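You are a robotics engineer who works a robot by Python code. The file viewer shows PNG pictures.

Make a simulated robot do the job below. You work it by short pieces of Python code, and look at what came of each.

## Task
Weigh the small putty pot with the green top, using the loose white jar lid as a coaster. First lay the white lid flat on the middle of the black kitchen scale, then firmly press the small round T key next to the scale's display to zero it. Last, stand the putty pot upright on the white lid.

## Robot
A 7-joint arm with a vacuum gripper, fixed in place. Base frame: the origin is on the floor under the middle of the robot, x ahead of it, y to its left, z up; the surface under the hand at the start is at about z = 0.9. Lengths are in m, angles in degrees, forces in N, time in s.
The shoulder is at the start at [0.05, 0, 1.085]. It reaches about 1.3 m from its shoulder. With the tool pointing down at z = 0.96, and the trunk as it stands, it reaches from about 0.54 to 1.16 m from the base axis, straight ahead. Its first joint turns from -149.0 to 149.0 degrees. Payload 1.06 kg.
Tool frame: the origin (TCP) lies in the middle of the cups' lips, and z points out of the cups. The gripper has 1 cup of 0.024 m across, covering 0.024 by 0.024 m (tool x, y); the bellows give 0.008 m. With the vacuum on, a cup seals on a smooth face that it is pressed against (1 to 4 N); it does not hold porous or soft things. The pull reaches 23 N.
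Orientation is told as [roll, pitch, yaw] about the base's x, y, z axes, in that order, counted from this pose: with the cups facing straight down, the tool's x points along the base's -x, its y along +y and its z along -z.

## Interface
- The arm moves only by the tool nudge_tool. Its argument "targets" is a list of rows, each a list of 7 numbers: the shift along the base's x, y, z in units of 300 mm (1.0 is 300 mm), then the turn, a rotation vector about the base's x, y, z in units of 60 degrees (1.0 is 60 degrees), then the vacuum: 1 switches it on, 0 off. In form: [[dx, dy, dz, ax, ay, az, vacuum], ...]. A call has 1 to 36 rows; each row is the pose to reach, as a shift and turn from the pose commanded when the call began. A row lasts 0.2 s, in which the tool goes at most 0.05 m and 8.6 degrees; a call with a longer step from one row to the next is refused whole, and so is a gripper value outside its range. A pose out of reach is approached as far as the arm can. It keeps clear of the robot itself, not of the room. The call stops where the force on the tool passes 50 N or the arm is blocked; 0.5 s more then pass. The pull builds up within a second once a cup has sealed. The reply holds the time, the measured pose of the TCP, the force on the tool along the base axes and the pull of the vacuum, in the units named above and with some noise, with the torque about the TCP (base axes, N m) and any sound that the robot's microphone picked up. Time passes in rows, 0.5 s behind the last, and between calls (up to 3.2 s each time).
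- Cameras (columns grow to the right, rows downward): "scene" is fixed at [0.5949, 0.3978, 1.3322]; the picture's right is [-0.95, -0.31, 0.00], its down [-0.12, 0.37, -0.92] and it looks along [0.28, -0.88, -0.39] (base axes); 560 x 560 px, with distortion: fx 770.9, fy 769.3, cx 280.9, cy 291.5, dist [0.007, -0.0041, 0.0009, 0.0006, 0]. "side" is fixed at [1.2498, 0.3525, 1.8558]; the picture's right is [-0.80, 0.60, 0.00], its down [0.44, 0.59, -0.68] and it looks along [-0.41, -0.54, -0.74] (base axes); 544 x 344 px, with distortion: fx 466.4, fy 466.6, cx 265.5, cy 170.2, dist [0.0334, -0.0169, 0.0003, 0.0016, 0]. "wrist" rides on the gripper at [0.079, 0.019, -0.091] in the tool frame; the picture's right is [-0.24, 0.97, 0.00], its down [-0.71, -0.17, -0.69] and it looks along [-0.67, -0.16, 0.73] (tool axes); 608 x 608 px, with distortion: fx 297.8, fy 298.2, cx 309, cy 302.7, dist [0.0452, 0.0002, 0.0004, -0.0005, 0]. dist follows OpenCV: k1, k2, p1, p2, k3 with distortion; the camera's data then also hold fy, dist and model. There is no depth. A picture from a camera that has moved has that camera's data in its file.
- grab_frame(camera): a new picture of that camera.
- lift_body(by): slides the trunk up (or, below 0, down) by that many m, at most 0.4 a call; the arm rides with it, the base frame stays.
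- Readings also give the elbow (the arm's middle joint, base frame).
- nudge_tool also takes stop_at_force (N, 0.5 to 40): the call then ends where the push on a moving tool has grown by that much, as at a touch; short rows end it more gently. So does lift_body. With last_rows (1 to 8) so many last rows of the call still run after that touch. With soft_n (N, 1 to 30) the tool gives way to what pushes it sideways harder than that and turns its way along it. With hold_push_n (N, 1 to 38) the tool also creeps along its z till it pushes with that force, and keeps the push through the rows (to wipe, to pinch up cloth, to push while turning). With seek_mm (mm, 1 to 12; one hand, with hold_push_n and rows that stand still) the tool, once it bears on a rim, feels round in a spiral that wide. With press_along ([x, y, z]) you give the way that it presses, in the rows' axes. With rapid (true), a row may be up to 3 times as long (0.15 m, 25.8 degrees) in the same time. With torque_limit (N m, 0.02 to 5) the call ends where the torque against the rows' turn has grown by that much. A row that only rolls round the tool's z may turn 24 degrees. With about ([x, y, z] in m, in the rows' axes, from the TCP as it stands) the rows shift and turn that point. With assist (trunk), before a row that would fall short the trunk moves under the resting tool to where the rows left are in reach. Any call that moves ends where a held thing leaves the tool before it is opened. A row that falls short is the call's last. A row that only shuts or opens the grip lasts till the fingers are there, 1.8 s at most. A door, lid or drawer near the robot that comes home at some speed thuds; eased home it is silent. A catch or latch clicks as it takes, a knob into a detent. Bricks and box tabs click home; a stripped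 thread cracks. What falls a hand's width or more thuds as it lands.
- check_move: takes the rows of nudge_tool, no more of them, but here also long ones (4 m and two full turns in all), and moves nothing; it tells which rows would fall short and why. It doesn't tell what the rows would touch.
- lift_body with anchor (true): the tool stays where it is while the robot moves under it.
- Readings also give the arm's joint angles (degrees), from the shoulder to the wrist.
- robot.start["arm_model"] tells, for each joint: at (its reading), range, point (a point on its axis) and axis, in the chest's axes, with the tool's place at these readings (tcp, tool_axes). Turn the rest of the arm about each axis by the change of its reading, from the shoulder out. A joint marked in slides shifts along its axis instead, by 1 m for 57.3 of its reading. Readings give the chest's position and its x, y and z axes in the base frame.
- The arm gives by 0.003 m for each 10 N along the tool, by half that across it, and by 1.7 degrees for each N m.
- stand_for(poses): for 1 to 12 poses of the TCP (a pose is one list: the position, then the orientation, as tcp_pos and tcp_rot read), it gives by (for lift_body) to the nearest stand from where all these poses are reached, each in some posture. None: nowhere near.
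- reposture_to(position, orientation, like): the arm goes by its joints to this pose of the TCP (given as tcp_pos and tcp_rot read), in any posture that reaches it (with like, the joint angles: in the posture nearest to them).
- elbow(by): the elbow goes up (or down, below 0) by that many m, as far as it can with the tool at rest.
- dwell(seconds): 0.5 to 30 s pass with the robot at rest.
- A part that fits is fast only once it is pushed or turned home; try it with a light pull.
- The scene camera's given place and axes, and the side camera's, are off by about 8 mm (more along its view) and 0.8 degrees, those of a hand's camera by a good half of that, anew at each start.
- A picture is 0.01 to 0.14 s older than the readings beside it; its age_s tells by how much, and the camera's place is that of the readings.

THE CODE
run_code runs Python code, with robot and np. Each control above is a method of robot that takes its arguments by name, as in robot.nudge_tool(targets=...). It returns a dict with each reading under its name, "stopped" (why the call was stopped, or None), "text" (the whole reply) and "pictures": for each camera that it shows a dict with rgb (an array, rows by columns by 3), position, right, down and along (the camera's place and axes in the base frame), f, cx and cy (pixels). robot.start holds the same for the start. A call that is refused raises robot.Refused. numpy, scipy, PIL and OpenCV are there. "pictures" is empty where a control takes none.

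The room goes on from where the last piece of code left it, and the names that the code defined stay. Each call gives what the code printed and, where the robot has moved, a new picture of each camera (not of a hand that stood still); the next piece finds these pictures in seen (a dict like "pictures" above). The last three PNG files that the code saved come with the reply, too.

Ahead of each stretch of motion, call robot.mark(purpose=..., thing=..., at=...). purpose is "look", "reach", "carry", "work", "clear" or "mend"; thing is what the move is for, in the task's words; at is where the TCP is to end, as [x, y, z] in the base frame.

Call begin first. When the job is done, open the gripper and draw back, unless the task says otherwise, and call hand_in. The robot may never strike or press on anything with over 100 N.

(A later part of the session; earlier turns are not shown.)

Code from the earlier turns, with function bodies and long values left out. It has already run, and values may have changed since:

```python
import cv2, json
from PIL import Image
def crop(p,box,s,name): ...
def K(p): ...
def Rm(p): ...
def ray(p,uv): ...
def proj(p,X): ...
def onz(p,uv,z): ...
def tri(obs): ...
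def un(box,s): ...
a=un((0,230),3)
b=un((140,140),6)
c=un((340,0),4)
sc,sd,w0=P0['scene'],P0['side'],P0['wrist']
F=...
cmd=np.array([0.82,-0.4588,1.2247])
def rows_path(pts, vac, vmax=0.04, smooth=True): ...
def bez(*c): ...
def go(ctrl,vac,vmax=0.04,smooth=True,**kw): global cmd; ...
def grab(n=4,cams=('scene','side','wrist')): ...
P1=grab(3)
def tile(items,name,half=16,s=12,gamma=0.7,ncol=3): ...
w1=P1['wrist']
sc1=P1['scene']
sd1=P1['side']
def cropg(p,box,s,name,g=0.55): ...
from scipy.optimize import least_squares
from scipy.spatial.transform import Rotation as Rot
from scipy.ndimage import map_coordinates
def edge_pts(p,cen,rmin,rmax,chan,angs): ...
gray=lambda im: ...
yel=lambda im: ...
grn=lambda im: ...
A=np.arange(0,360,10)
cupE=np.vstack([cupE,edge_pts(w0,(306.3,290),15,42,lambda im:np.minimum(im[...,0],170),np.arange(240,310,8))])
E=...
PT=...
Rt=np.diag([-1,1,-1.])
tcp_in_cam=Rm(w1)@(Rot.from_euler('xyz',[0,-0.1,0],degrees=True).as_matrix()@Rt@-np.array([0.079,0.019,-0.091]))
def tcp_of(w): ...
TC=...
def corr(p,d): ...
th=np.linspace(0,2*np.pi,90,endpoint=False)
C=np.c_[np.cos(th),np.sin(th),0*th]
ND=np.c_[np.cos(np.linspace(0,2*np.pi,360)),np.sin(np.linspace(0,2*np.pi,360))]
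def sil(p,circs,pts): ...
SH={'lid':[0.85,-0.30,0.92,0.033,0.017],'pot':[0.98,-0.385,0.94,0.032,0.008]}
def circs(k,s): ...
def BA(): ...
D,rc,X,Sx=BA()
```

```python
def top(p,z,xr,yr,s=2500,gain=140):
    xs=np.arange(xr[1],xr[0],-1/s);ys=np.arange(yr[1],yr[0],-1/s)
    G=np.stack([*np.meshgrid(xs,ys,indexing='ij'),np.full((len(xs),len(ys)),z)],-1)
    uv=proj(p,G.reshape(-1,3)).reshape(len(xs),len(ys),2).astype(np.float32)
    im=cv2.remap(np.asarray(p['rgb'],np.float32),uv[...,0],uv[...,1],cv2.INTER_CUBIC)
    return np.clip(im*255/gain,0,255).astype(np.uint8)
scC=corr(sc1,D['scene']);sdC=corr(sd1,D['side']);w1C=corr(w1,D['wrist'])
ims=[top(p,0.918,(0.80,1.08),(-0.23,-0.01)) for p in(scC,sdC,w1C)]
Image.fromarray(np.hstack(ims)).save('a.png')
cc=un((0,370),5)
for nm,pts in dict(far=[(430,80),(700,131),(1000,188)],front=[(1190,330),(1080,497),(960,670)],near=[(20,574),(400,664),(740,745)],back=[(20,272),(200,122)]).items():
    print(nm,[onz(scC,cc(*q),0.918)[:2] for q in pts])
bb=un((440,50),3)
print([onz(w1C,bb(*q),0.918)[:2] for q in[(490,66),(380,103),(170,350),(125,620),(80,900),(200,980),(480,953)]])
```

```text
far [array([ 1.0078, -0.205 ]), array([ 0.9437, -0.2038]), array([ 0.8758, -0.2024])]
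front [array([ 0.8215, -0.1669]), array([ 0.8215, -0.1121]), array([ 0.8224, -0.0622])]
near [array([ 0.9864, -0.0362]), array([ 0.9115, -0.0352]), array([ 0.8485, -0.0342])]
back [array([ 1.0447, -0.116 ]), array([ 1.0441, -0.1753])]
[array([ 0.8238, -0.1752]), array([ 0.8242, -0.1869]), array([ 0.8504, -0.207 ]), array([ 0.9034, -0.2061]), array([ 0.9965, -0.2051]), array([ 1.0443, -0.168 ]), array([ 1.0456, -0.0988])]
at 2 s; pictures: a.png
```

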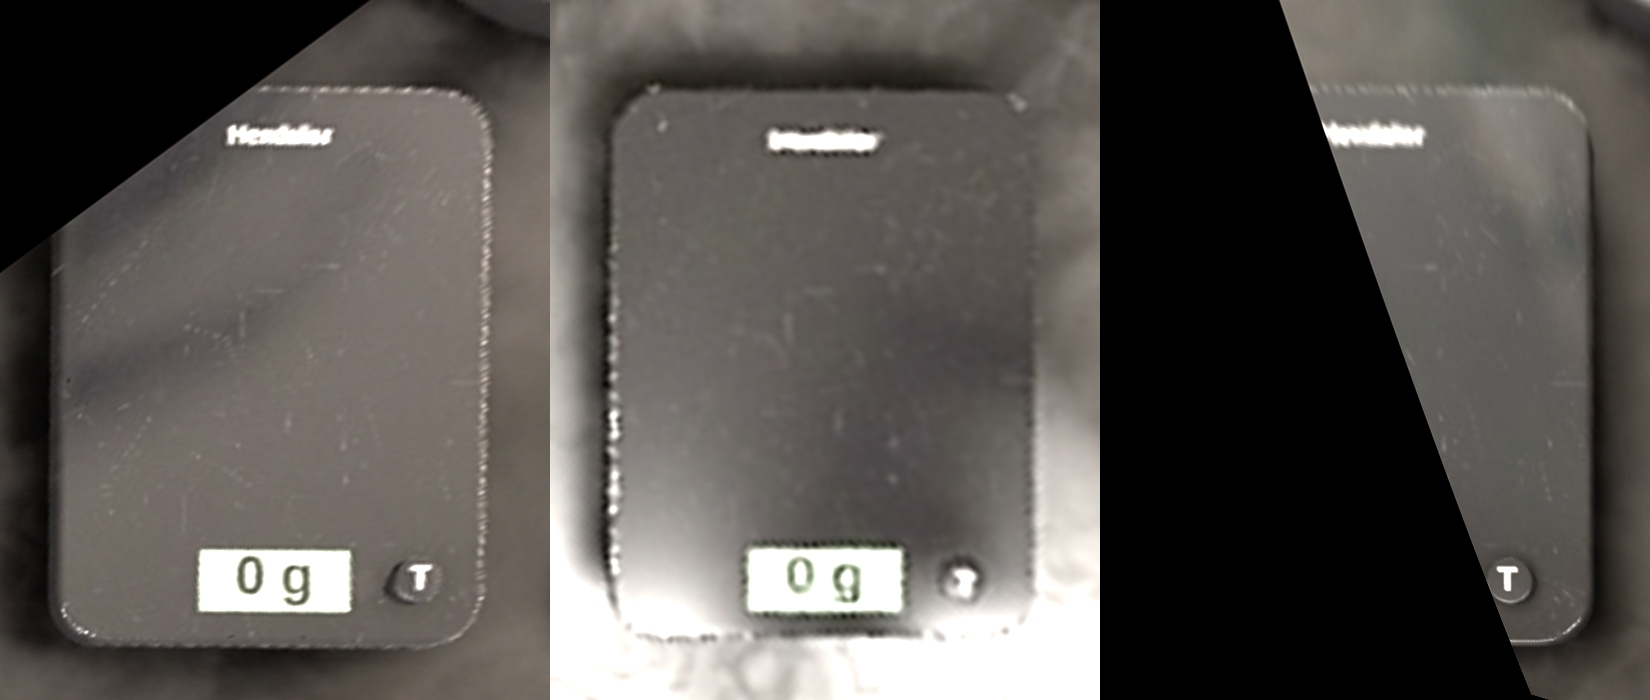

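```python
robot.mark(purpose='reach',thing='white jar lid',at=[0.8527,-0.3001,0.916])
r=go([[0.852,-0.3007,0.96],[0.852,-0.3007,0.930]],0,0.03)
e=np.array([0.8527,-0.3001])-np.array(r['tcp_pos'][:2]);print(e)
e=np.clip(e,-.002,.002)*0.6
r=go([[cmd[0]+e[0],cmd[1]+e[1],0.910]],1,0.003,smooth=False,stop_at_force=3)
```

```text
t: 3.5
tcp_pos: [0.8518, -0.2986, 0.9285]
tcp_rot: [0.0, -0.1, 0.0]
wrist_force: [-0.5, 0.4, 1.1]
ft_torque: [-0.01, 0.0, -0.01]
pull: 0.1
joint angles: [20.5, 92.5, 10.1, 11.5, 0.0, -92.5, -20.4]
elbow: [0.7595, -0.2632, 1.1179]
joints allow a turn about the tool's z of: [190.0, -150.0]
trunk travel left (down, up): [-0.58, 0.13]
chest position: [-0.0003, -0.0009, 1.0847]
chest axes: [[1.0, 0.0, 0.0001], [0.0, 1.0, 0.0], [-0.0001, 0.0, 1.0]]
[ 0.0009 -0.0015]
t: 5.1
tcp_pos: [0.8515, -0.3006, 0.92]
tcp_rot: [0.0, -0.1, 0.0]
wrist_force: [0.6, -0.9, -0.3]
ft_torque: [-0.01, 0.01, -0.01]
pull: 23.1
joint angles: [20.5, 91.9, 10.1, 11.5, 0.0, -91.9, -20.5]
elbow: [0.7592, -0.2664, 1.1126]
joints allow a turn about the tool's z of: [190.0, -150.0]
trunk travel left (down, up): [-0.58, 0.13]
chest position: [-0.0003, -0.0009, 1.0847]
chest axes: [[1.0, 0.0, 0.0], [0.0, 1.0, 0.0], [0.0, 0.0, 1.0]]
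stopped in row 5: the force on the tool changed by as much as was asked; the commanded pose now lies on the row's line, as far along as the tool got
at 5 s; pictures: scene, wrist, side
```

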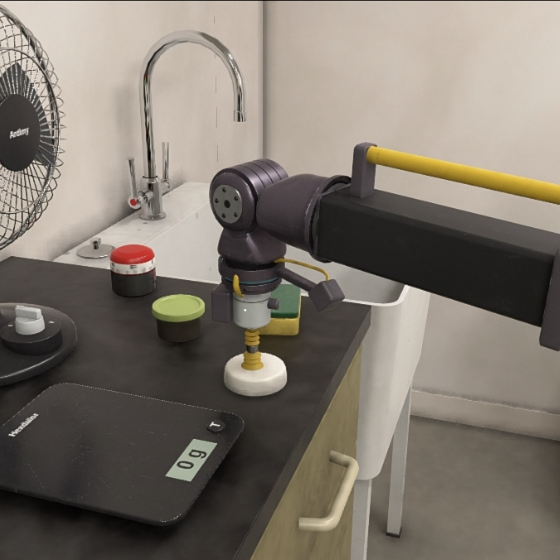

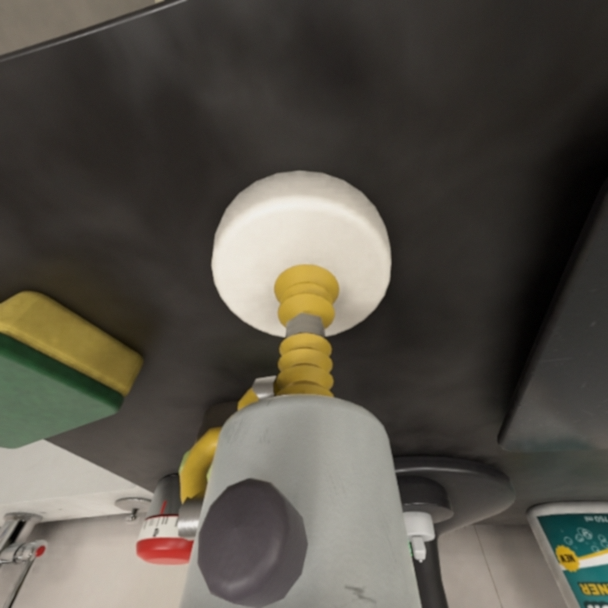

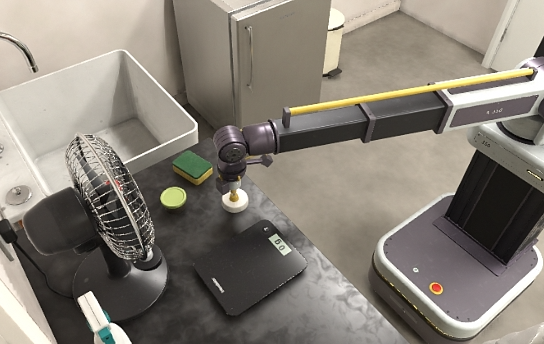

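```python
w2=seen['wrist'];w2C=corr(w2,D['wrist'])
def fitlid(w,z,cen=(301,254),rr=(70,100),angs=np.arange(125,416,10)):
    pts=edge_pts(w,cen,*rr,gray,angs);wc=corr(w,D['wrist']);t=tcp_of(w)
    s=least_squares(lambda x:sil(wc,circs('lid',[*x,*Sx['lid'][3:]]),pts),[t[0],t[1],z],x_scale=.001,loss='soft_l1')
    print('lid',s.x,'tcp',t,'off',s.x-t,'rms',np.sqrt(np.mean(s.fun**2)));return s.x
fitlid(w2,0.92)
cmd=np.array([0.8522,-0.3011,0.9205])
robot.mark(purpose='carry',thing='white jar lid',at=[0.935,-0.120,0.938])
r=go([[0.852,-0.301,1.02],[0.935,-0.12,1.02],[0.935,-0.12,0.950]],1,0.04)
```

```text
lid [ 0.851  -0.3024  0.9182] tcp [ 0.8537 -0.3013  0.9195] off [-0.0027 -0.0012 -0.0012] rms 0.5889429032883623
t: 7.4
tcp_pos: [0.9353, -0.1193, 0.9507]
tcp_rot: [0.0, -0.1, 0.0]
wrist_force: [0.2, 0.1, 0.6]
ft_torque: [0.05, 0.01, 0.0]
pull: 23.2
joint angles: [7.7, 93.8, 11.3, 12.5, 0.0, -93.8, -7.6]
elbow: [0.8369, -0.1048, 1.1376]
joints allow a turn about the tool's z of: [180.0, -160.0]
trunk travel left (down, up): [-0.58, 0.13]
chest position: [-0.0003, -0.0008, 1.0847]
chest axes: [[1.0, 0.0, 0.0], [0.0, 1.0, -0.0001], [0.0, 0.0001, 1.0]]
at 7 s; pictures: scene, wrist, side
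```

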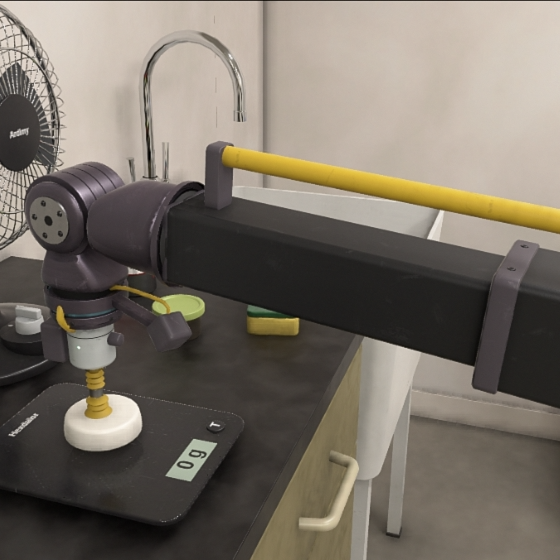

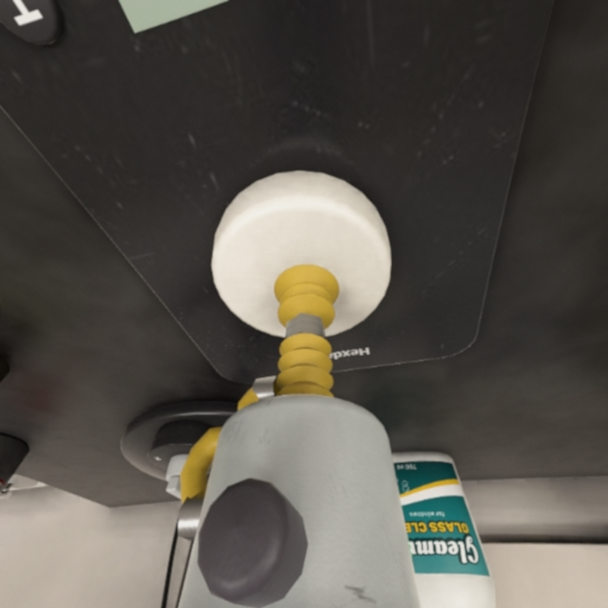

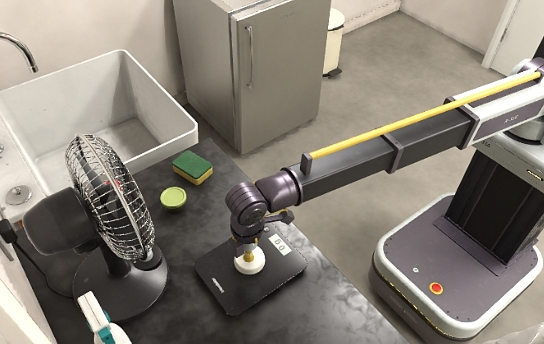

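```python
w3=seen['wrist'];sc3=seen['scene'];w3C=corr(w3,D['wrist'])
fitlid(w3,0.95)
print([onz(w3C,q,0.918)[:2] for q in[(60,176),(180,322),(525,112),(490,270),(400,364),(135,33)]], onz(w3C,(21,6),0.9205))
Image.fromarray(top(w3C,0.918,(0.80,1.08),(-0.23,-0.01))).save('a.png')
```

```text
lid [ 0.9335 -0.1213  0.9481] tcp [ 0.9363 -0.1201  0.9492] off [-0.0027 -0.0012 -0.0012] rms 0.607544482387683
[array([ 0.8852, -0.2025]), array([ 0.9682, -0.2027]), array([ 0.9049, -0.0378]), array([ 0.9715, -0.0377]), array([ 1.0405, -0.0825]), array([ 0.8572, -0.15  ])] [ 0.8469 -0.1743  0.9205]
at 7 s; pictures: a.png
```

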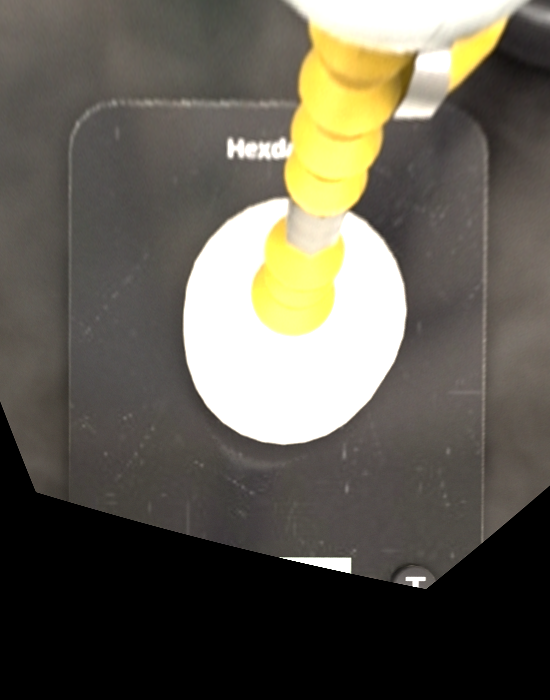

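```python
r=go([[0.9355,-0.1193,0.928]],1,0.003,smooth=False,stop_at_force=3)
```

```text
t: 9.2
tcp_pos: [0.9351, -0.1188, 0.9378]
tcp_rot: [0.0, -0.1, 0.0]
wrist_force: [-0.4, -0.1, 0.3]
ft_torque: [-0.02, 0.05, 0.04]
pull: 23.3
joint angles: [7.6, 93.0, 11.3, 12.5, 0.0, -93.0, -7.6]
elbow: [0.8357, -0.1062, 1.127]
joints allow a turn about the tool's z of: [180.0, -160.0]
trunk travel left (down, up): [-0.58, 0.13]
chest position: [-0.0004, -0.0008, 1.0846]
chest axes: [[1.0, 0.0, 0.0001], [0.0, 1.0, -0.0001], [-0.0001, 0.0001, 1.0]]
stopped in row 6: the force on the tool changed by as much as was asked; the commanded pose now lies on the row's line, as far along as the tool got
at 9 s; pictures: scene, wrist, side
```

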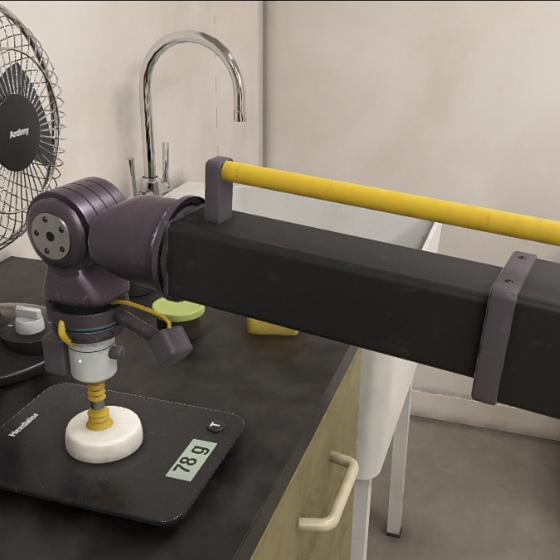

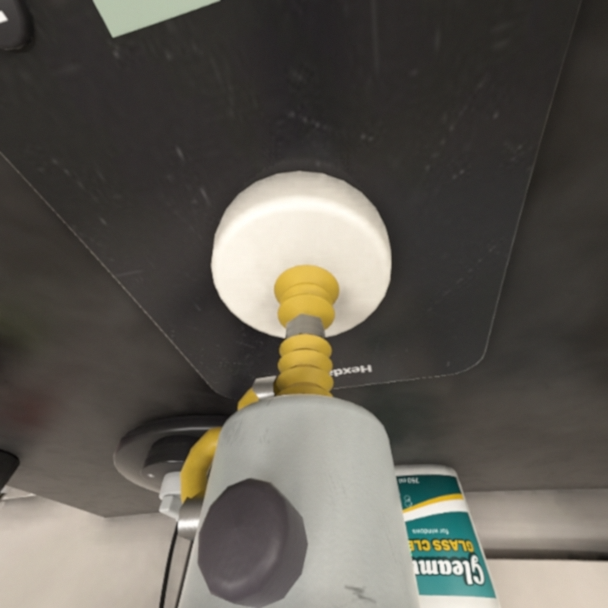

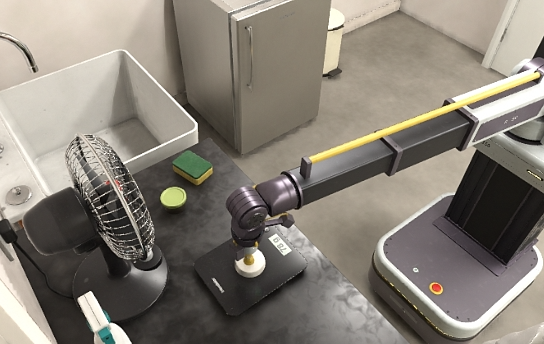

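```python
cmd=np.array([0.9353,-0.1196,0.938])
robot.mark(purpose='clear',thing='white jar lid',at=[0.935,-0.120,0.938])
r=robot.nudge_tool(targets=[[0,0,0,0,0,0,0]]);print(r['text'])
if r['pull']<1.5:
    robot.mark(purpose='reach',thing='T key',at=[0.8475,-0.1744,0.934])
    r=go([[0.9353,-0.1196,0.985],[0.847,-0.1744,0.985],[0.847,-0.1744,0.934]],0,0.035)
```

```text
t: 10.0
tcp_pos: [0.9352, -0.1188, 0.9378]
tcp_rot: [0.0, -0.1, 0.0]
wrist_force: [-0.1, -0.7, 0.1]
mean force: [-0.02, 0.01, 0.15]
ft_torque: [0.03, 0.02, 0.01]
pull: 0.1
joint angles: [7.6, 93.0, 11.3, 12.5, 0.0, -93.0, -7.6]
elbow: [0.8357, -0.1062, 1.127]
joints allow a turn about the tool's z of: [180.0, -160.0]
trunk travel left (down, up): [-0.58, 0.13]
chest position: [-0.0003, -0.0009, 1.0847]
chest axes: [[1.0, 0.0, 0.0], [0.0, 1.0, 0.0], [0.0, 0.0, 1.0]]
t: 11.8
tcp_pos: [0.8447, -0.1745, 0.9345]
tcp_rot: [0.0, -0.1, 0.0]
wrist_force: [0.2, 0.0, -0.5]
ft_torque: [0.01, 0.0, 0.0]
pull: 0.1
joint angles: [12.4, 93.0, 9.0, 10.2, 0.0, -93.0, -12.3]
elbow: [0.7484, -0.1515, 1.1246]
joints allow a turn about the tool's z of: [180.0, -160.0]
trunk travel left (down, up): [-0.58, 0.13]
chest position: [-0.0003, -0.0009, 1.0847]
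chest axes: [[1.0, 0.0, 0.0], [0.0, 1.0, 0.0], [0.0, 0.0, 1.0]]
at 12 s; pictures: scene, wrist, side
```

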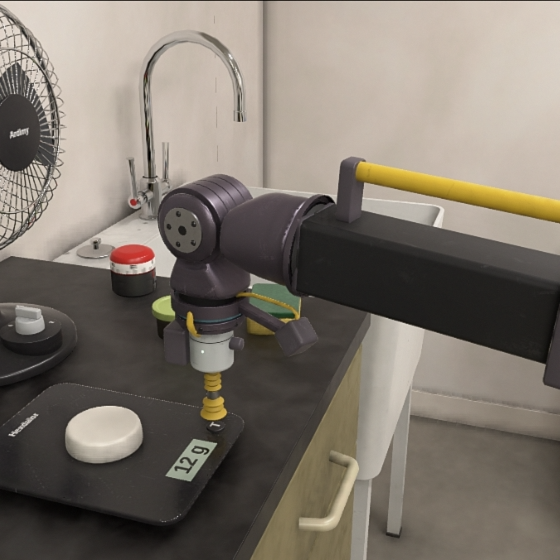

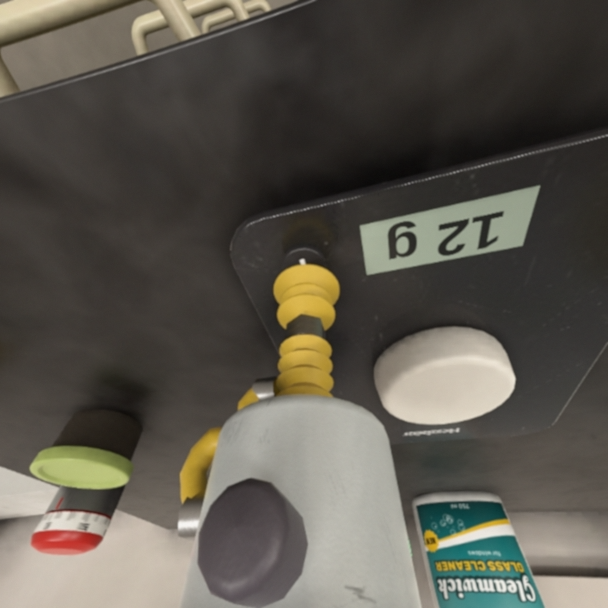

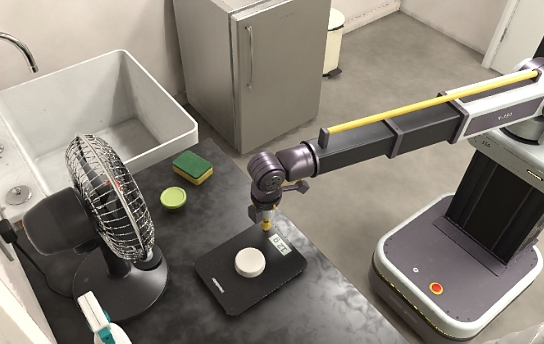

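```python
w4=seen['wrist'];sc4=seen['scene'];sd4=seen['side'];w4C=corr(w4,D['wrist'])
print(tcp_of(w4))
print([onz(w4C,q,0.918)[:2] for q in[(367,275),(359.5,225),(541,185),(524,245)]])
print('key near edge',onz(w4C,(303,247.5),0.9205),'pred',proj(w4C,[X['Tc'],X['Tc']-[0.0088,-0.002,0]]))
crop(w4,(250,210,370,320),8,'a.png');crop(sc4,(170,380,260,470),10,'b.png')
```

```text
[ 0.8466 -0.1743  0.9353]
[array([ 0.8589, -0.1501]), array([ 0.8341, -0.1502]), array([ 0.8348, -0.089 ]), array([ 0.8591, -0.0887])]
key near edge [ 0.837  -0.1732  0.9205] pred [[306.6797 269.0748]
 [306.0789 250.8529]]
at 12 s; pictures: a.png, b.png
```

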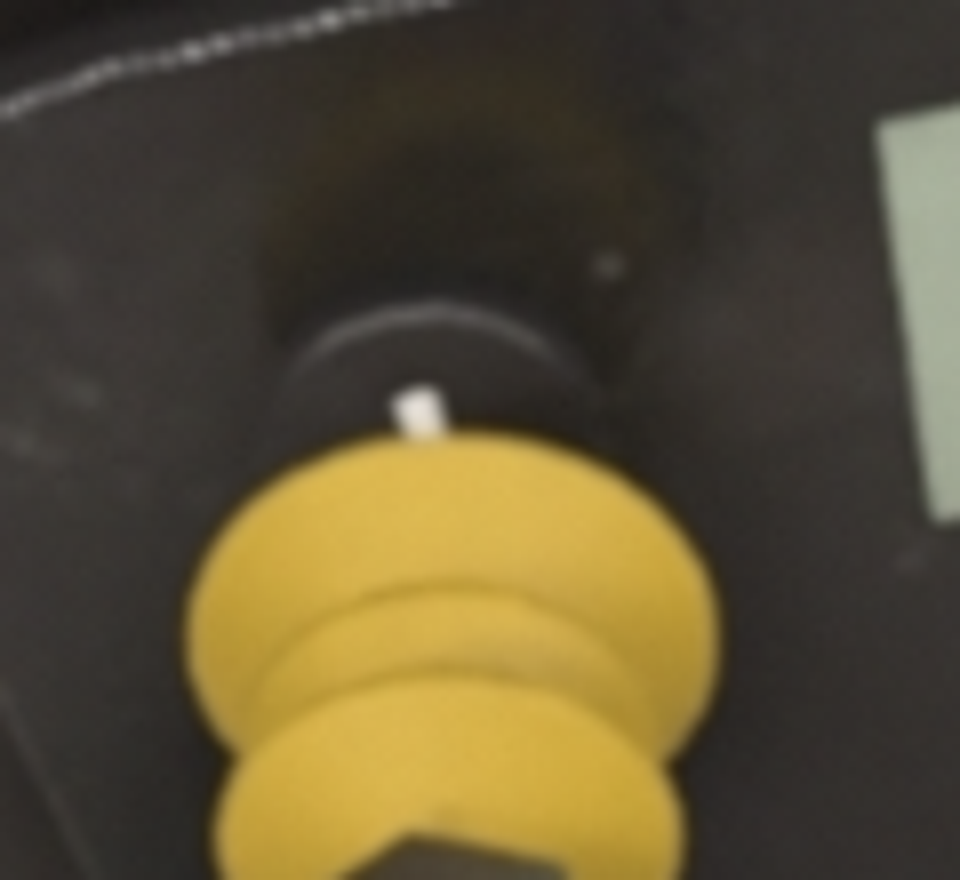

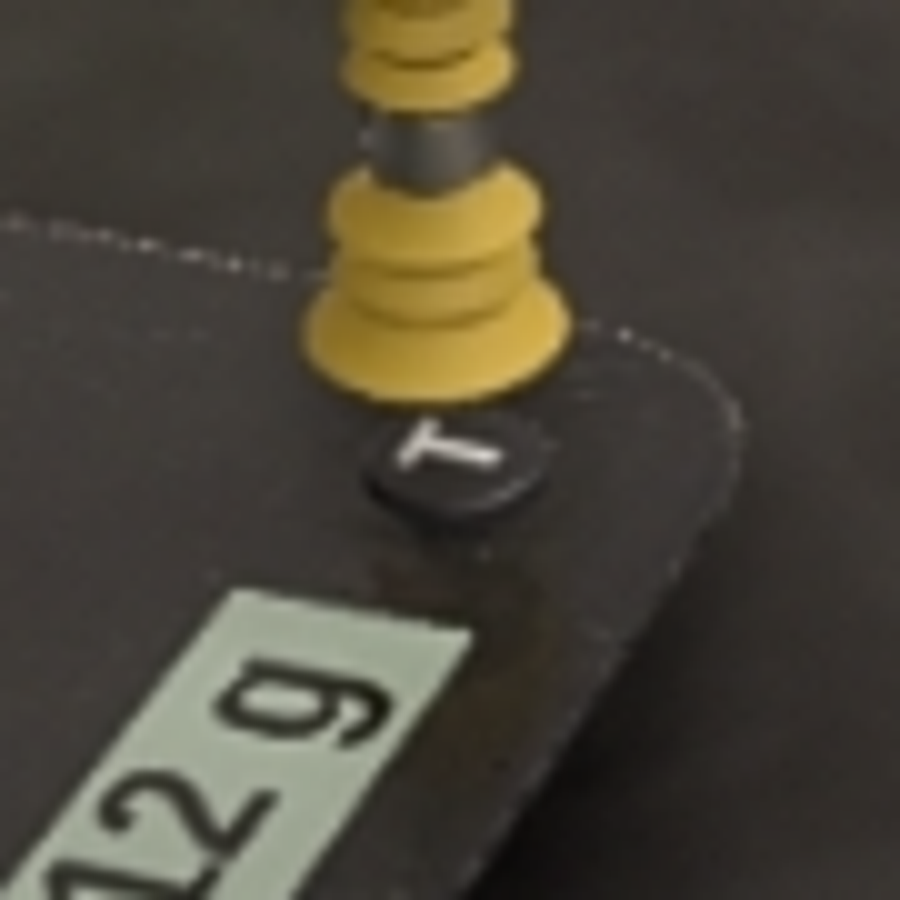

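```python
robot.mark(purpose='work',thing='T key',at=[0.8468,-0.1746,0.918])
zs=list(-np.arange(1,12)*0.0025)
zs+= [zs[-1]+0.012,zs[-1]+0.032]
rows=[[0,-0.0004/.3,float(z/.3),0,0,0,0] for z in zs]
r=robot.nudge_tool(targets=rows,stop_at_force=8,last_rows=2);print(r['text'])
```

```text
t: 15.8
tcp_pos: [0.8463, -0.1734, 0.9373]
tcp_rot: [0.0, -0.1, 0.0]
wrist_force: [-0.1, 0.5, 0.0]
ft_torque: [0.02, 0.02, 0.02]
pull: 0.0
joint angles: [12.3, 93.2, 9.1, 10.2, 0.0, -93.2, -12.2]
elbow: [0.7491, -0.1528, 1.1247]
joints allow a turn about the tool's z of: [180.0, -160.0]
trunk travel left (down, up): [-0.58, 0.13]
chest position: [-0.0002, -0.0009, 1.0847]
chest axes: [[1.0, 0.0, -0.0001], [0.0, 1.0, 0.0], [0.0001, 0.0, 1.0]]
heard: click
at 16 s; pictures: scene, wrist, side
```

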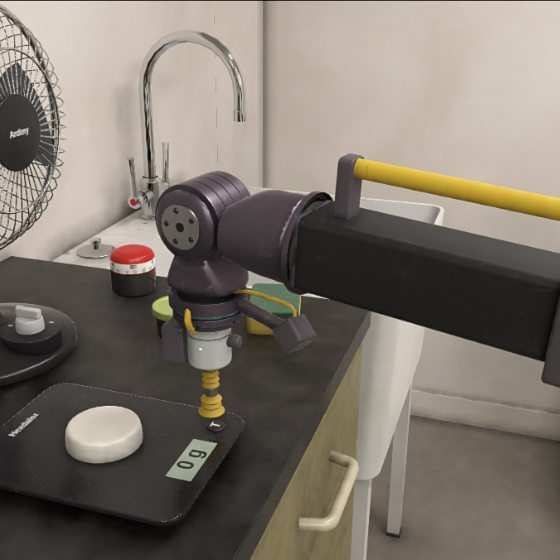

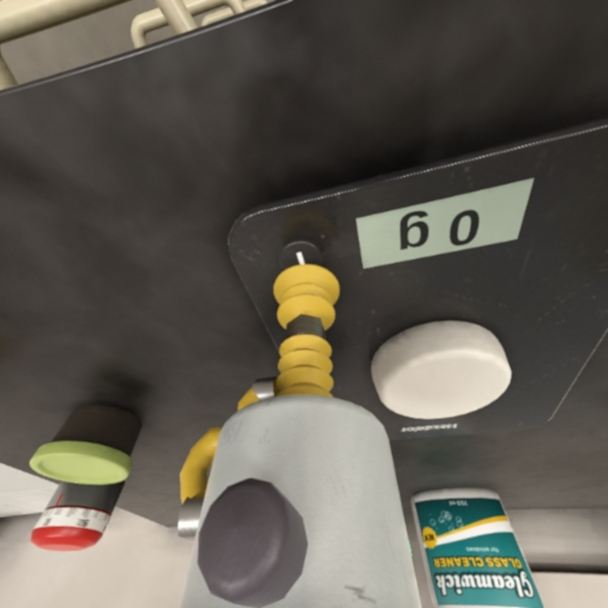

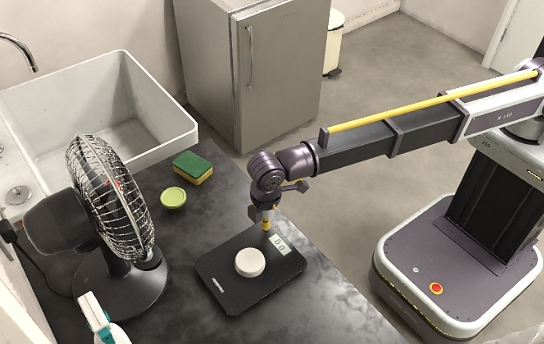

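```python
w5=seen['wrist'];sc5=seen['scene'];sd5=seen['side']
w0C=corr(w0,D['wrist'])
G=[(w0C,np.array([(414,420),(425,375),(470,347),(540,345),(600,360),(430,490),(480,545),(540,585),(600,606)])),
(sdC,np.array([(80,135),(66,155),(75,195),(100,240),(135,262),(153,245),(145,205),(120,160),(100,140)])),
(scC,np.array([(65,150),(62,100),(45,50),(20,15),(0,5),(55,195),(30,228),(0,250)]))]
def ell(x):
    ph=np.linspace(-np.pi/2,np.pi/2,21)
    Q=np.vstack([np.c_[np.full(90,x[6]*np.sin(p_)),x[5]*np.cos(p_)*C[:,0],x[5]*np.cos(p_)*C[:,1]] for p_ in ph])
    return Rot.from_euler('yz',x[3:5]).apply(Q)+x[:3]
def fr(x):
    Q=ell(x);return np.concatenate([(pts@ND.T-(proj(p,Q)@ND.T).max(0)).max(1) for p,pts in G])
s=least_squares(fr,[1.14,-0.27,1.17,0,0,0.14,0.05],x_scale=.01);print(s.x,np.abs(s.fun).max())
Q=ell(s.x);print(Q.min(0),Q.max(0))
print('dist from pot axis',np.linalg.norm(Q[:,:2]-Sx['pot'][:2],axis=1).min())
# add new views to the fit
E+=[('pot','wrist',w5,edge_pts(w5,(80,463),14,58,grn,A)),
('lid2','wrist',w5,edge_pts(w5,(441,369),40,78,gray,A)),('lid2','scene',sc5,edge_pts(sc5,(104,434),22,45,gray,A)),('lid2','side',sd5,edge_pts(sd5,(250,263),10,19,gray,A))]
SH['lid2']=[0.9335,-0.12,0.937,0.035,0.018]
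for k,uv in zip(('d1','d2','d3','d4'),[(367,275),(359.5,225),(541,185),(524,245)]): PT[k].append(('wrist',w4,uv))
PT['d1'].append(('wrist',w3,(135,33)))
TC.append(('scene',sc,w4,un((170,380),10)(437,332)))
D,rc,X,Sx=BA()
```

```text
[ 1.1458 -0.2747  1.1619 -0.0545 -0.0039  0.1329  0.0529] 3.8917282955906822
[ 1.0925 -0.4076  1.0293] [ 1.1992 -0.1418  1.2945]
dist from pot axis 0.1239909769501092
{'prscene': 0.87, 'prside': 0.62, 'prwrist': 0.92, 'rc': 1.06, 'Tj': 0.51, 'Tc': 0.4, 'logo': 0.55, 'fan': 1.28, 'd1': 0.9, 'd2': 0.17, 'd3': 0.63, 'd4': 0.71, 'tcp': 0.88, 'cup': 0.09, 'lidscene0': 0.25, 'lidside1': 1.12, 'lidwrist2': 0.41, 'lidwrist3': 0.49, 'potscene4': 0.2, 'potside5': 0.51, 'potwrist6': 0.37, 'potwrist7': 0.25, 'potwrist8': 0.7, 'lid2wrist9': 0.45, 'lid2scene10': 0.46, 'lid2side11': 0.75}
{'scene': array([ 0.0064,  0.0057, -0.0066,  0.008 ,  0.007 ,  0.0017]), 'side': array([ 0.0029, -0.005 ,  0.0036,  0.007 , -0.0009,  0.0063]), 'wrist': array([ 0.0012,  0.0006,  0.0077,  0.0102, -0.0019,  0.0026])} 0.012728094546617753
Tj [ 0.8497 -0.1748  0.9213] +- [0.0005 0.0004 0.0006]
Tc [ 0.846  -0.1749  0.9212] +- [0.0005 0.0004 0.0006]
logo [ 1.0219 -0.1393  0.92  ] +- [0.0007 0.0005 0.0007]
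fan [ 1.0959 -0.2685  1.1687] +- [0.0009 0.0008 0.0008]
d1 [ 0.8574 -0.15    0.9196] +- [0.0004 0.0003 0.0006]
d2 [ 0.8334 -0.1503  0.9188] +- [0.0005 0.0003 0.0007]
d3 [ 0.8331 -0.0897  0.9192] +- [0.0005 0.0004 0.0007]
d4 [ 0.857  -0.0893  0.9196] +- [0.0006 0.0004 0.0007]
lid [ 0.8524 -0.3002  0.9195  0.0349  0.0182] +- [0.0005 0.0003 0.0006 0.0001 0.0006]
pot [ 0.9825 -0.3829  0.9416  0.0323  0.0098] +- [0.0006 0.0005 0.0006 0.0002 0.0003]
lid2 [ 0.9338 -0.1198  0.9382  0.0351  0.0189] +- [0.0006 0.0003 0.0006 0.0002 0.0004]
at 16 s; pictures: none, as the robot has not moved
```

```python
cmd=np.array([0.847,-0.1745,0.938])
tgt=[0.982,-0.383,0.958]
print(robot.check_move(targets=[[*((np.array(tgt)-cmd)/.3),0,0,0,0]])['text'])
robot.mark(purpose='reach',thing='putty pot',at=[0.9825,-0.383,0.940])
r=go([[0.85,-0.18,1.02],[0.982,-0.383,1.04],tgt],0,0.045)
```

```text
every row is in reach
t: 18.5
tcp_pos: [0.9825, -0.3836, 0.9574]
tcp_rot: [0.0, -0.1, 0.0]
wrist_force: [0.7, -0.4, 0.3]
ft_torque: [0.0, 0.0, -0.01]
pull: 0.0
joint angles: [22.3, 93.7, 14.6, 15.7, 0.0, -93.7, -22.3]
elbow: [0.8896, -0.3462, 1.1436]
joints allow a turn about the tool's z of: [190.0, -150.0]
trunk travel left (down, up): [-0.58, 0.13]
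chest position: [-0.0003, -0.0009, 1.0847]
chest axes: [[1.0, 0.0, 0.0], [0.0, 1.0, 0.0], [0.0, 0.0, 1.0]]
at 18 s; pictures: scene, wrist, side
```

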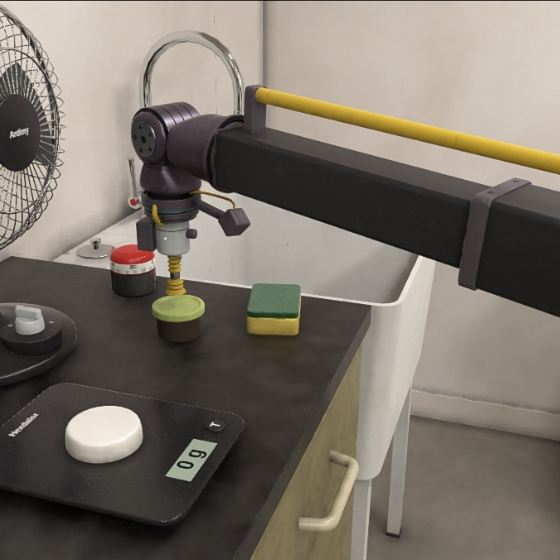

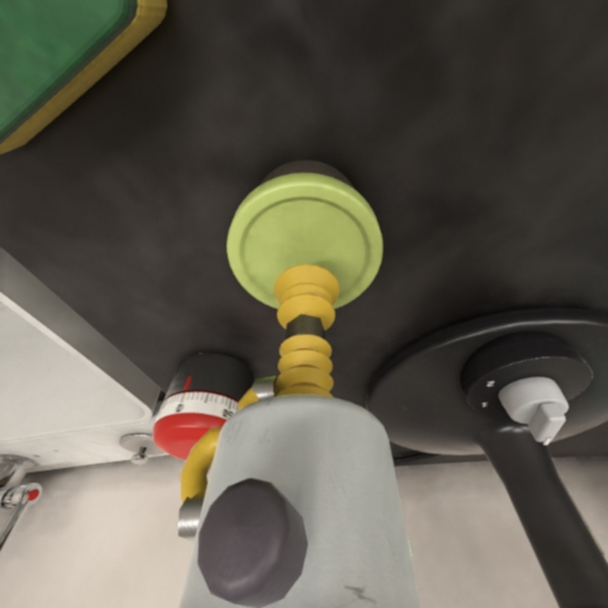

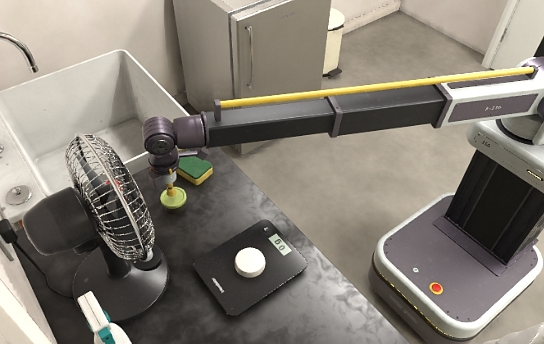

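```python
w6=seen['wrist']
def fitpot(w,cen,rr,angs=np.arange(125,416,10),zfix=None):
    pts=edge_pts(w,cen,*rr,grn,angs);wc=corr(w,D['wrist']);t=tcp_of(w)
    f=lambda x:np.r_[sil(wc,circs('pot',[*x,*Sx['pot'][3:]]),pts),0 if zfix is None else (x[2]-zfix)/.0002]
    s=least_squares(f,[t[0],t[1],t[2]-.01],x_scale=.001)
    print('pot',s.x,'tcp',t,'off',s.x-t,'rms',np.sqrt(np.mean(s.fun**2)));return s.x-t
off=fitpot(w6,(305,242),(60,88),zfix=0.9416)
assert np.abs(off[:2]).max()<0.006
r=go([[cmd[0]+off[0],cmd[1]+off[1],0.95],[cmd[0]+off[0],cmd[1]+off[1],0.945],[cmd[0]+off[0],cmd[1]+off[1],0.930]],1,0.003,smooth=False,stop_at_force=3)
```

```text
pot [ 0.9808 -0.3836  0.941 ] tcp [ 0.9836 -0.3835  0.9556] off [-0.0028 -0.0001 -0.0146] rms 1.058365897585581
t: 20.7
tcp_pos: [0.9805, -0.383, 0.9403]
tcp_rot: [0.0, -0.1, 0.0]
wrist_force: [0.0, 0.0, 1.2]
ft_torque: [0.02, 0.0, 0.01]
pull: 22.8
joint angles: [22.4, 92.8, 14.6, 15.6, 0.0, -92.8, -22.4]
elbow: [0.884, -0.3445, 1.1292]
joints allow a turn about the tool's z of: [190.0, -150.0]
trunk travel left (down, up): [-0.58, 0.13]
chest position: [-0.0003, -0.0009, 1.0847]
chest axes: [[1.0, 0.0, 0.0], [0.0, 1.0, 0.0], [0.0, 0.0, 1.0]]
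stopped in row 8: the force on the tool changed by as much as was asked; the commanded pose now lies on the row's line, as far along as the tool got
at 21 s; pictures: scene, wrist, side
```

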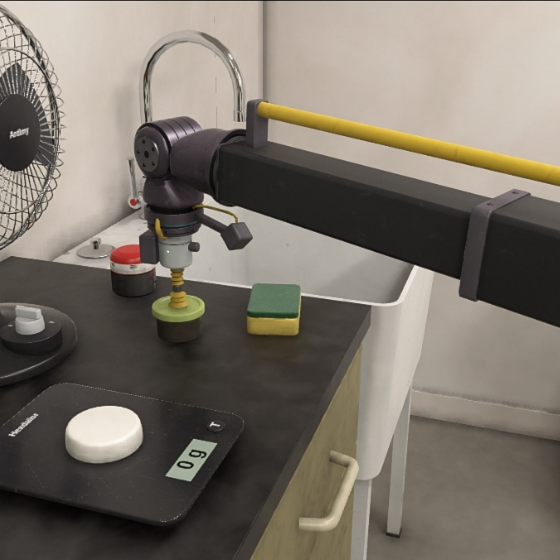

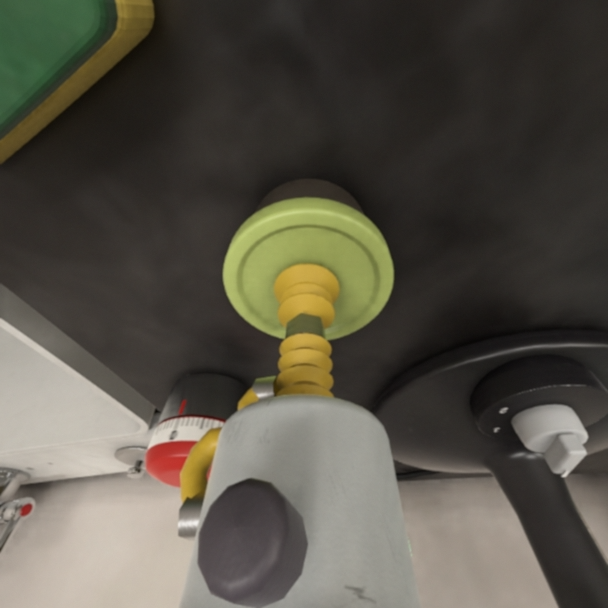

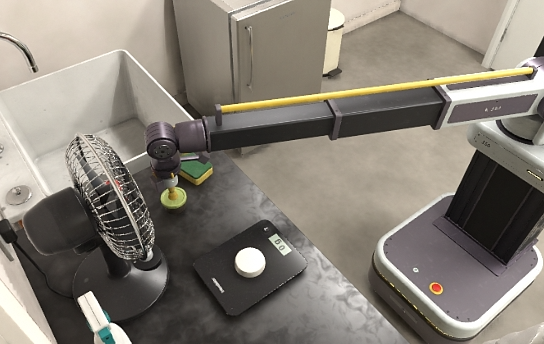

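```python
w7=seen['wrist'];off=fitpot(w7,(308,270),(62,95))
cmd=np.array([0.9795,-0.3831,0.941])
robot.mark(purpose='carry',thing='putty pot',at=[0.934,-0.120,0.978])
r=go([[0.978,-0.383,1.06],[0.9338,-0.120,1.06],[0.9338,-0.120,0.992]],1,0.035)
```

```text
pot [ 0.9802 -0.3825  0.9393] tcp [ 0.9803 -0.3833  0.9392] off [-0.0001  0.0008  0.    ] rms 0.23225829159089878
t: 24.1
tcp_pos: [0.9335, -0.1189, 0.9916]
tcp_rot: [0.0, -0.1, 0.0]
wrist_force: [0.6, -0.7, -0.6]
ft_torque: [-0.01, -0.01, 0.03]
pull: 23.1
joint angles: [7.7, 96.4, 11.5, 12.4, 0.0, -96.4, -7.6]
elbow: [0.8318, -0.1071, 1.1727]
joints allow a turn about the tool's z of: [180.0, -160.0]
trunk travel left (down, up): [-0.58, 0.13]
chest position: [-0.0003, -0.0008, 1.0847]
chest axes: [[1.0, 0.0, 0.0], [0.0, 1.0, 0.0], [0.0, 0.0, 1.0]]
at 24 s; pictures: scene, wrist, side
```

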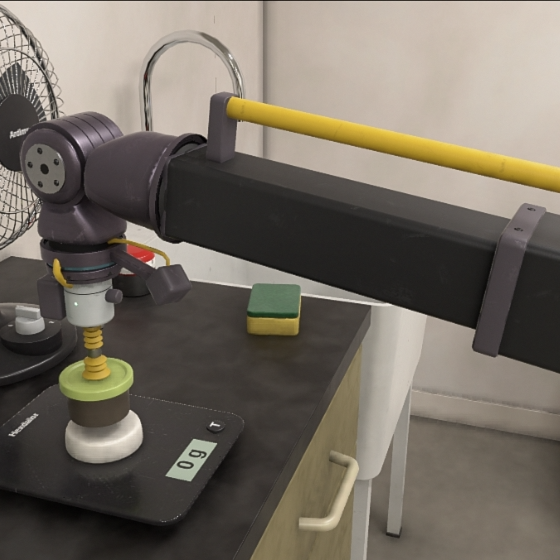

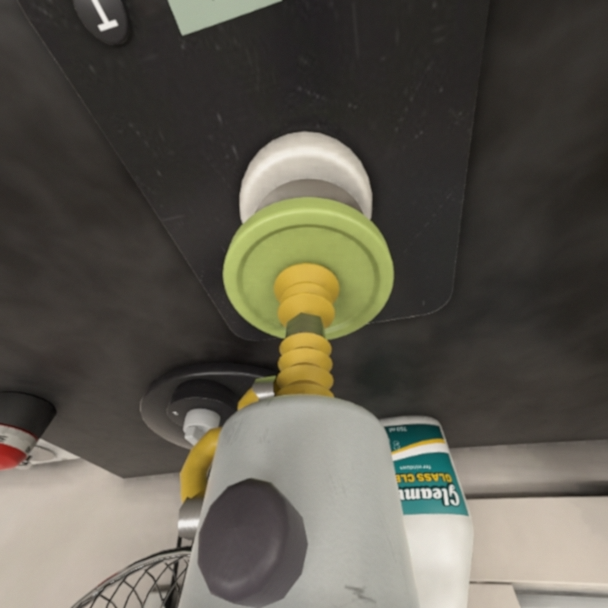

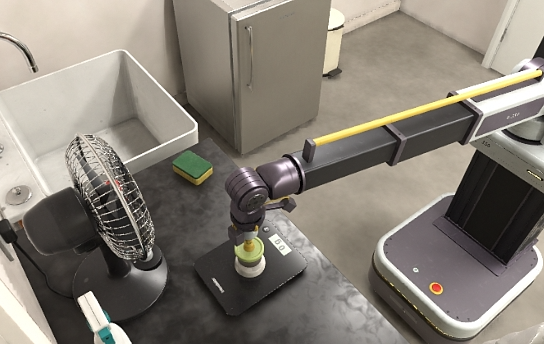

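```python
w8=seen['wrist'];wc=corr(w8,D['wrist']);t=tcp_of(w8)
pts=edge_pts(w8,(306,200),58,78,gray,np.arange(180,361,10))
s=least_squares(lambda x:sil(wc,circs('lid',[*x,*Sx['lid2'][2:]]),pts),t[:2],x_scale=.001)
d=s.x-(t[:2]+off[:2]);print(s.x,t,d,np.abs(s.fun).max())
assert np.abs(d).max()<0.006
x_,y_=cmd[:2]+d
r=go([[x_,y_,0.988],[x_,y_,0.982],[x_,y_,0.966]],1,0.003,smooth=False,stop_at_force=3)
```

```text
[ 0.9342 -0.1202] [ 0.9353 -0.1198  0.99  ] [-0.001  -0.0012] 0.7852842014519865
t: 25.8
tcp_pos: [0.9325, -0.1203, 0.9796]
tcp_rot: [0.0, -0.1, 0.0]
wrist_force: [-0.1, -0.7, 0.5]
ft_torque: [-0.03, 0.01, 0.0]
pull: 22.9
joint angles: [7.7, 95.6, 11.4, 12.4, 0.0, -95.6, -7.7]
elbow: [0.8339, -0.106, 1.1628]
joints allow a turn about the tool's z of: [180.0, -160.0]
trunk travel left (down, up): [-0.58, 0.13]
chest position: [-0.0003, -0.0009, 1.0847]
chest axes: [[1.0, 0.0, 0.0], [0.0, 1.0, 0.0], [0.0, 0.0, 1.0]]
stopped in row 6: the force on the tool changed by as much as was asked; the commanded pose now lies on the row's line, as far along as the tool got
at 26 s; pictures: scene, wrist, side
```

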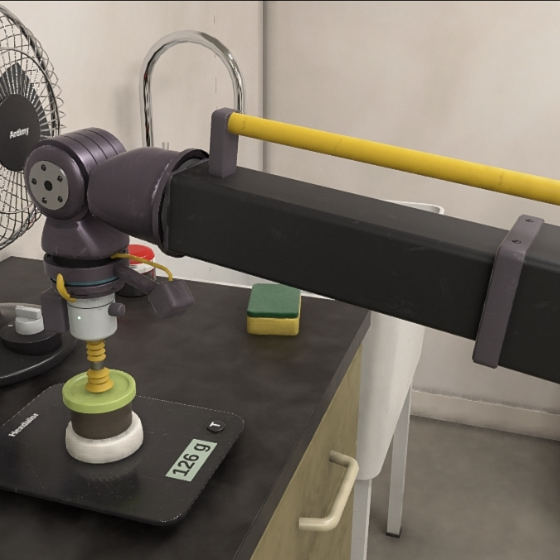

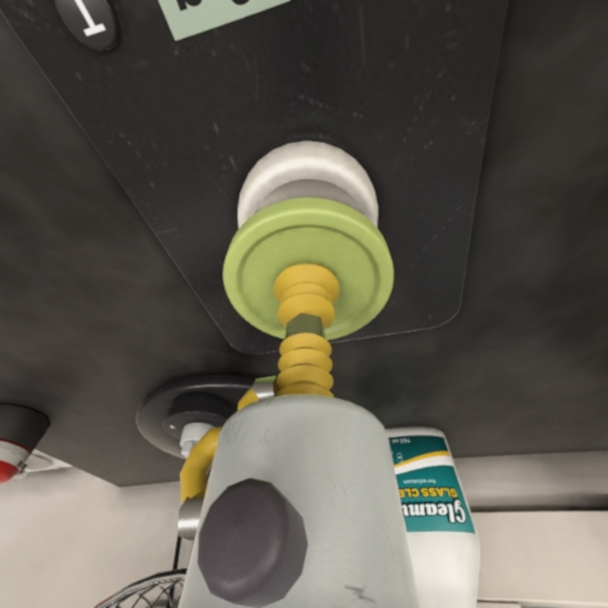

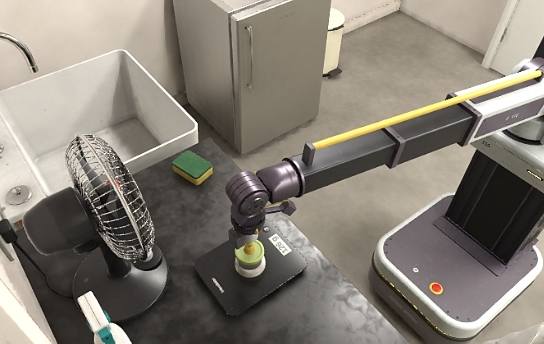

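```python
robot.mark(purpose='clear',thing='putty pot',at=[0.87,-0.12,1.13])
r=robot.nudge_tool(targets=[[0,0,0,0,0,0,0]]);print(r['pull'])
if r['pull']<1.5:
    r=go([[cmd[0],cmd[1],1.07],[0.87,-0.12,1.13]],0,0.04)
```

```text
0.0
t: 28.4
tcp_pos: [0.8701, -0.1191, 1.1301]
tcp_rot: [0.0, -0.1, 0.0]
wrist_force: [-0.2, -0.8, -0.5]
ft_torque: [0.03, 0.01, 0.01]
pull: 0.1
joint angles: [8.3, 106.1, 10.5, 11.4, 0.0, -106.0, -8.3]
elbow: [0.7755, -0.1059, 1.2968]
joints allow a turn about the tool's z of: [180.0, -160.0]
trunk travel left (down, up): [-0.58, 0.13]
chest position: [-0.0003, -0.0009, 1.0847]
chest axes: [[1.0, 0.0, 0.0], [0.0, 1.0, 0.0], [0.0, 0.0, 1.0]]
at 28 s; pictures: scene, wrist, side
```

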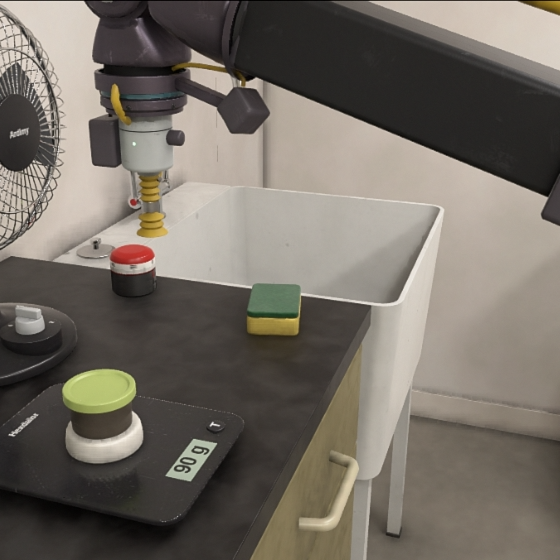

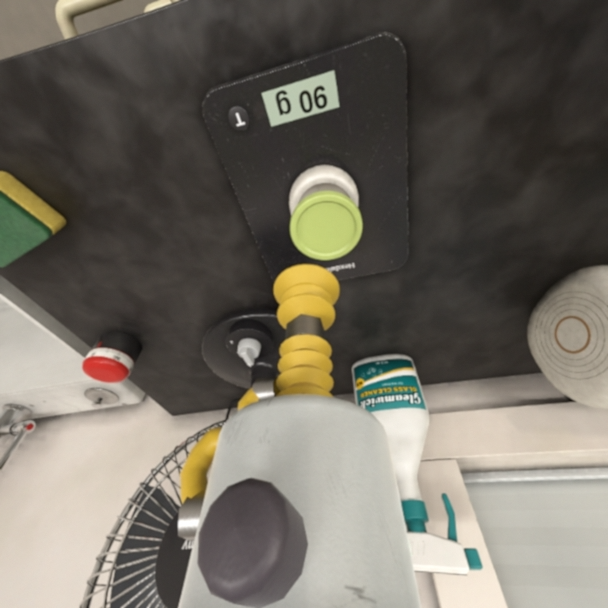

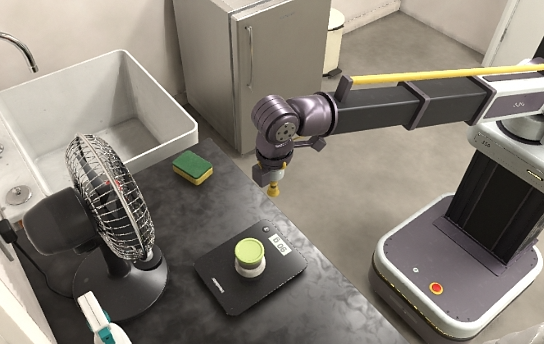

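Request:
hand_in()

```text
Handed in.
```

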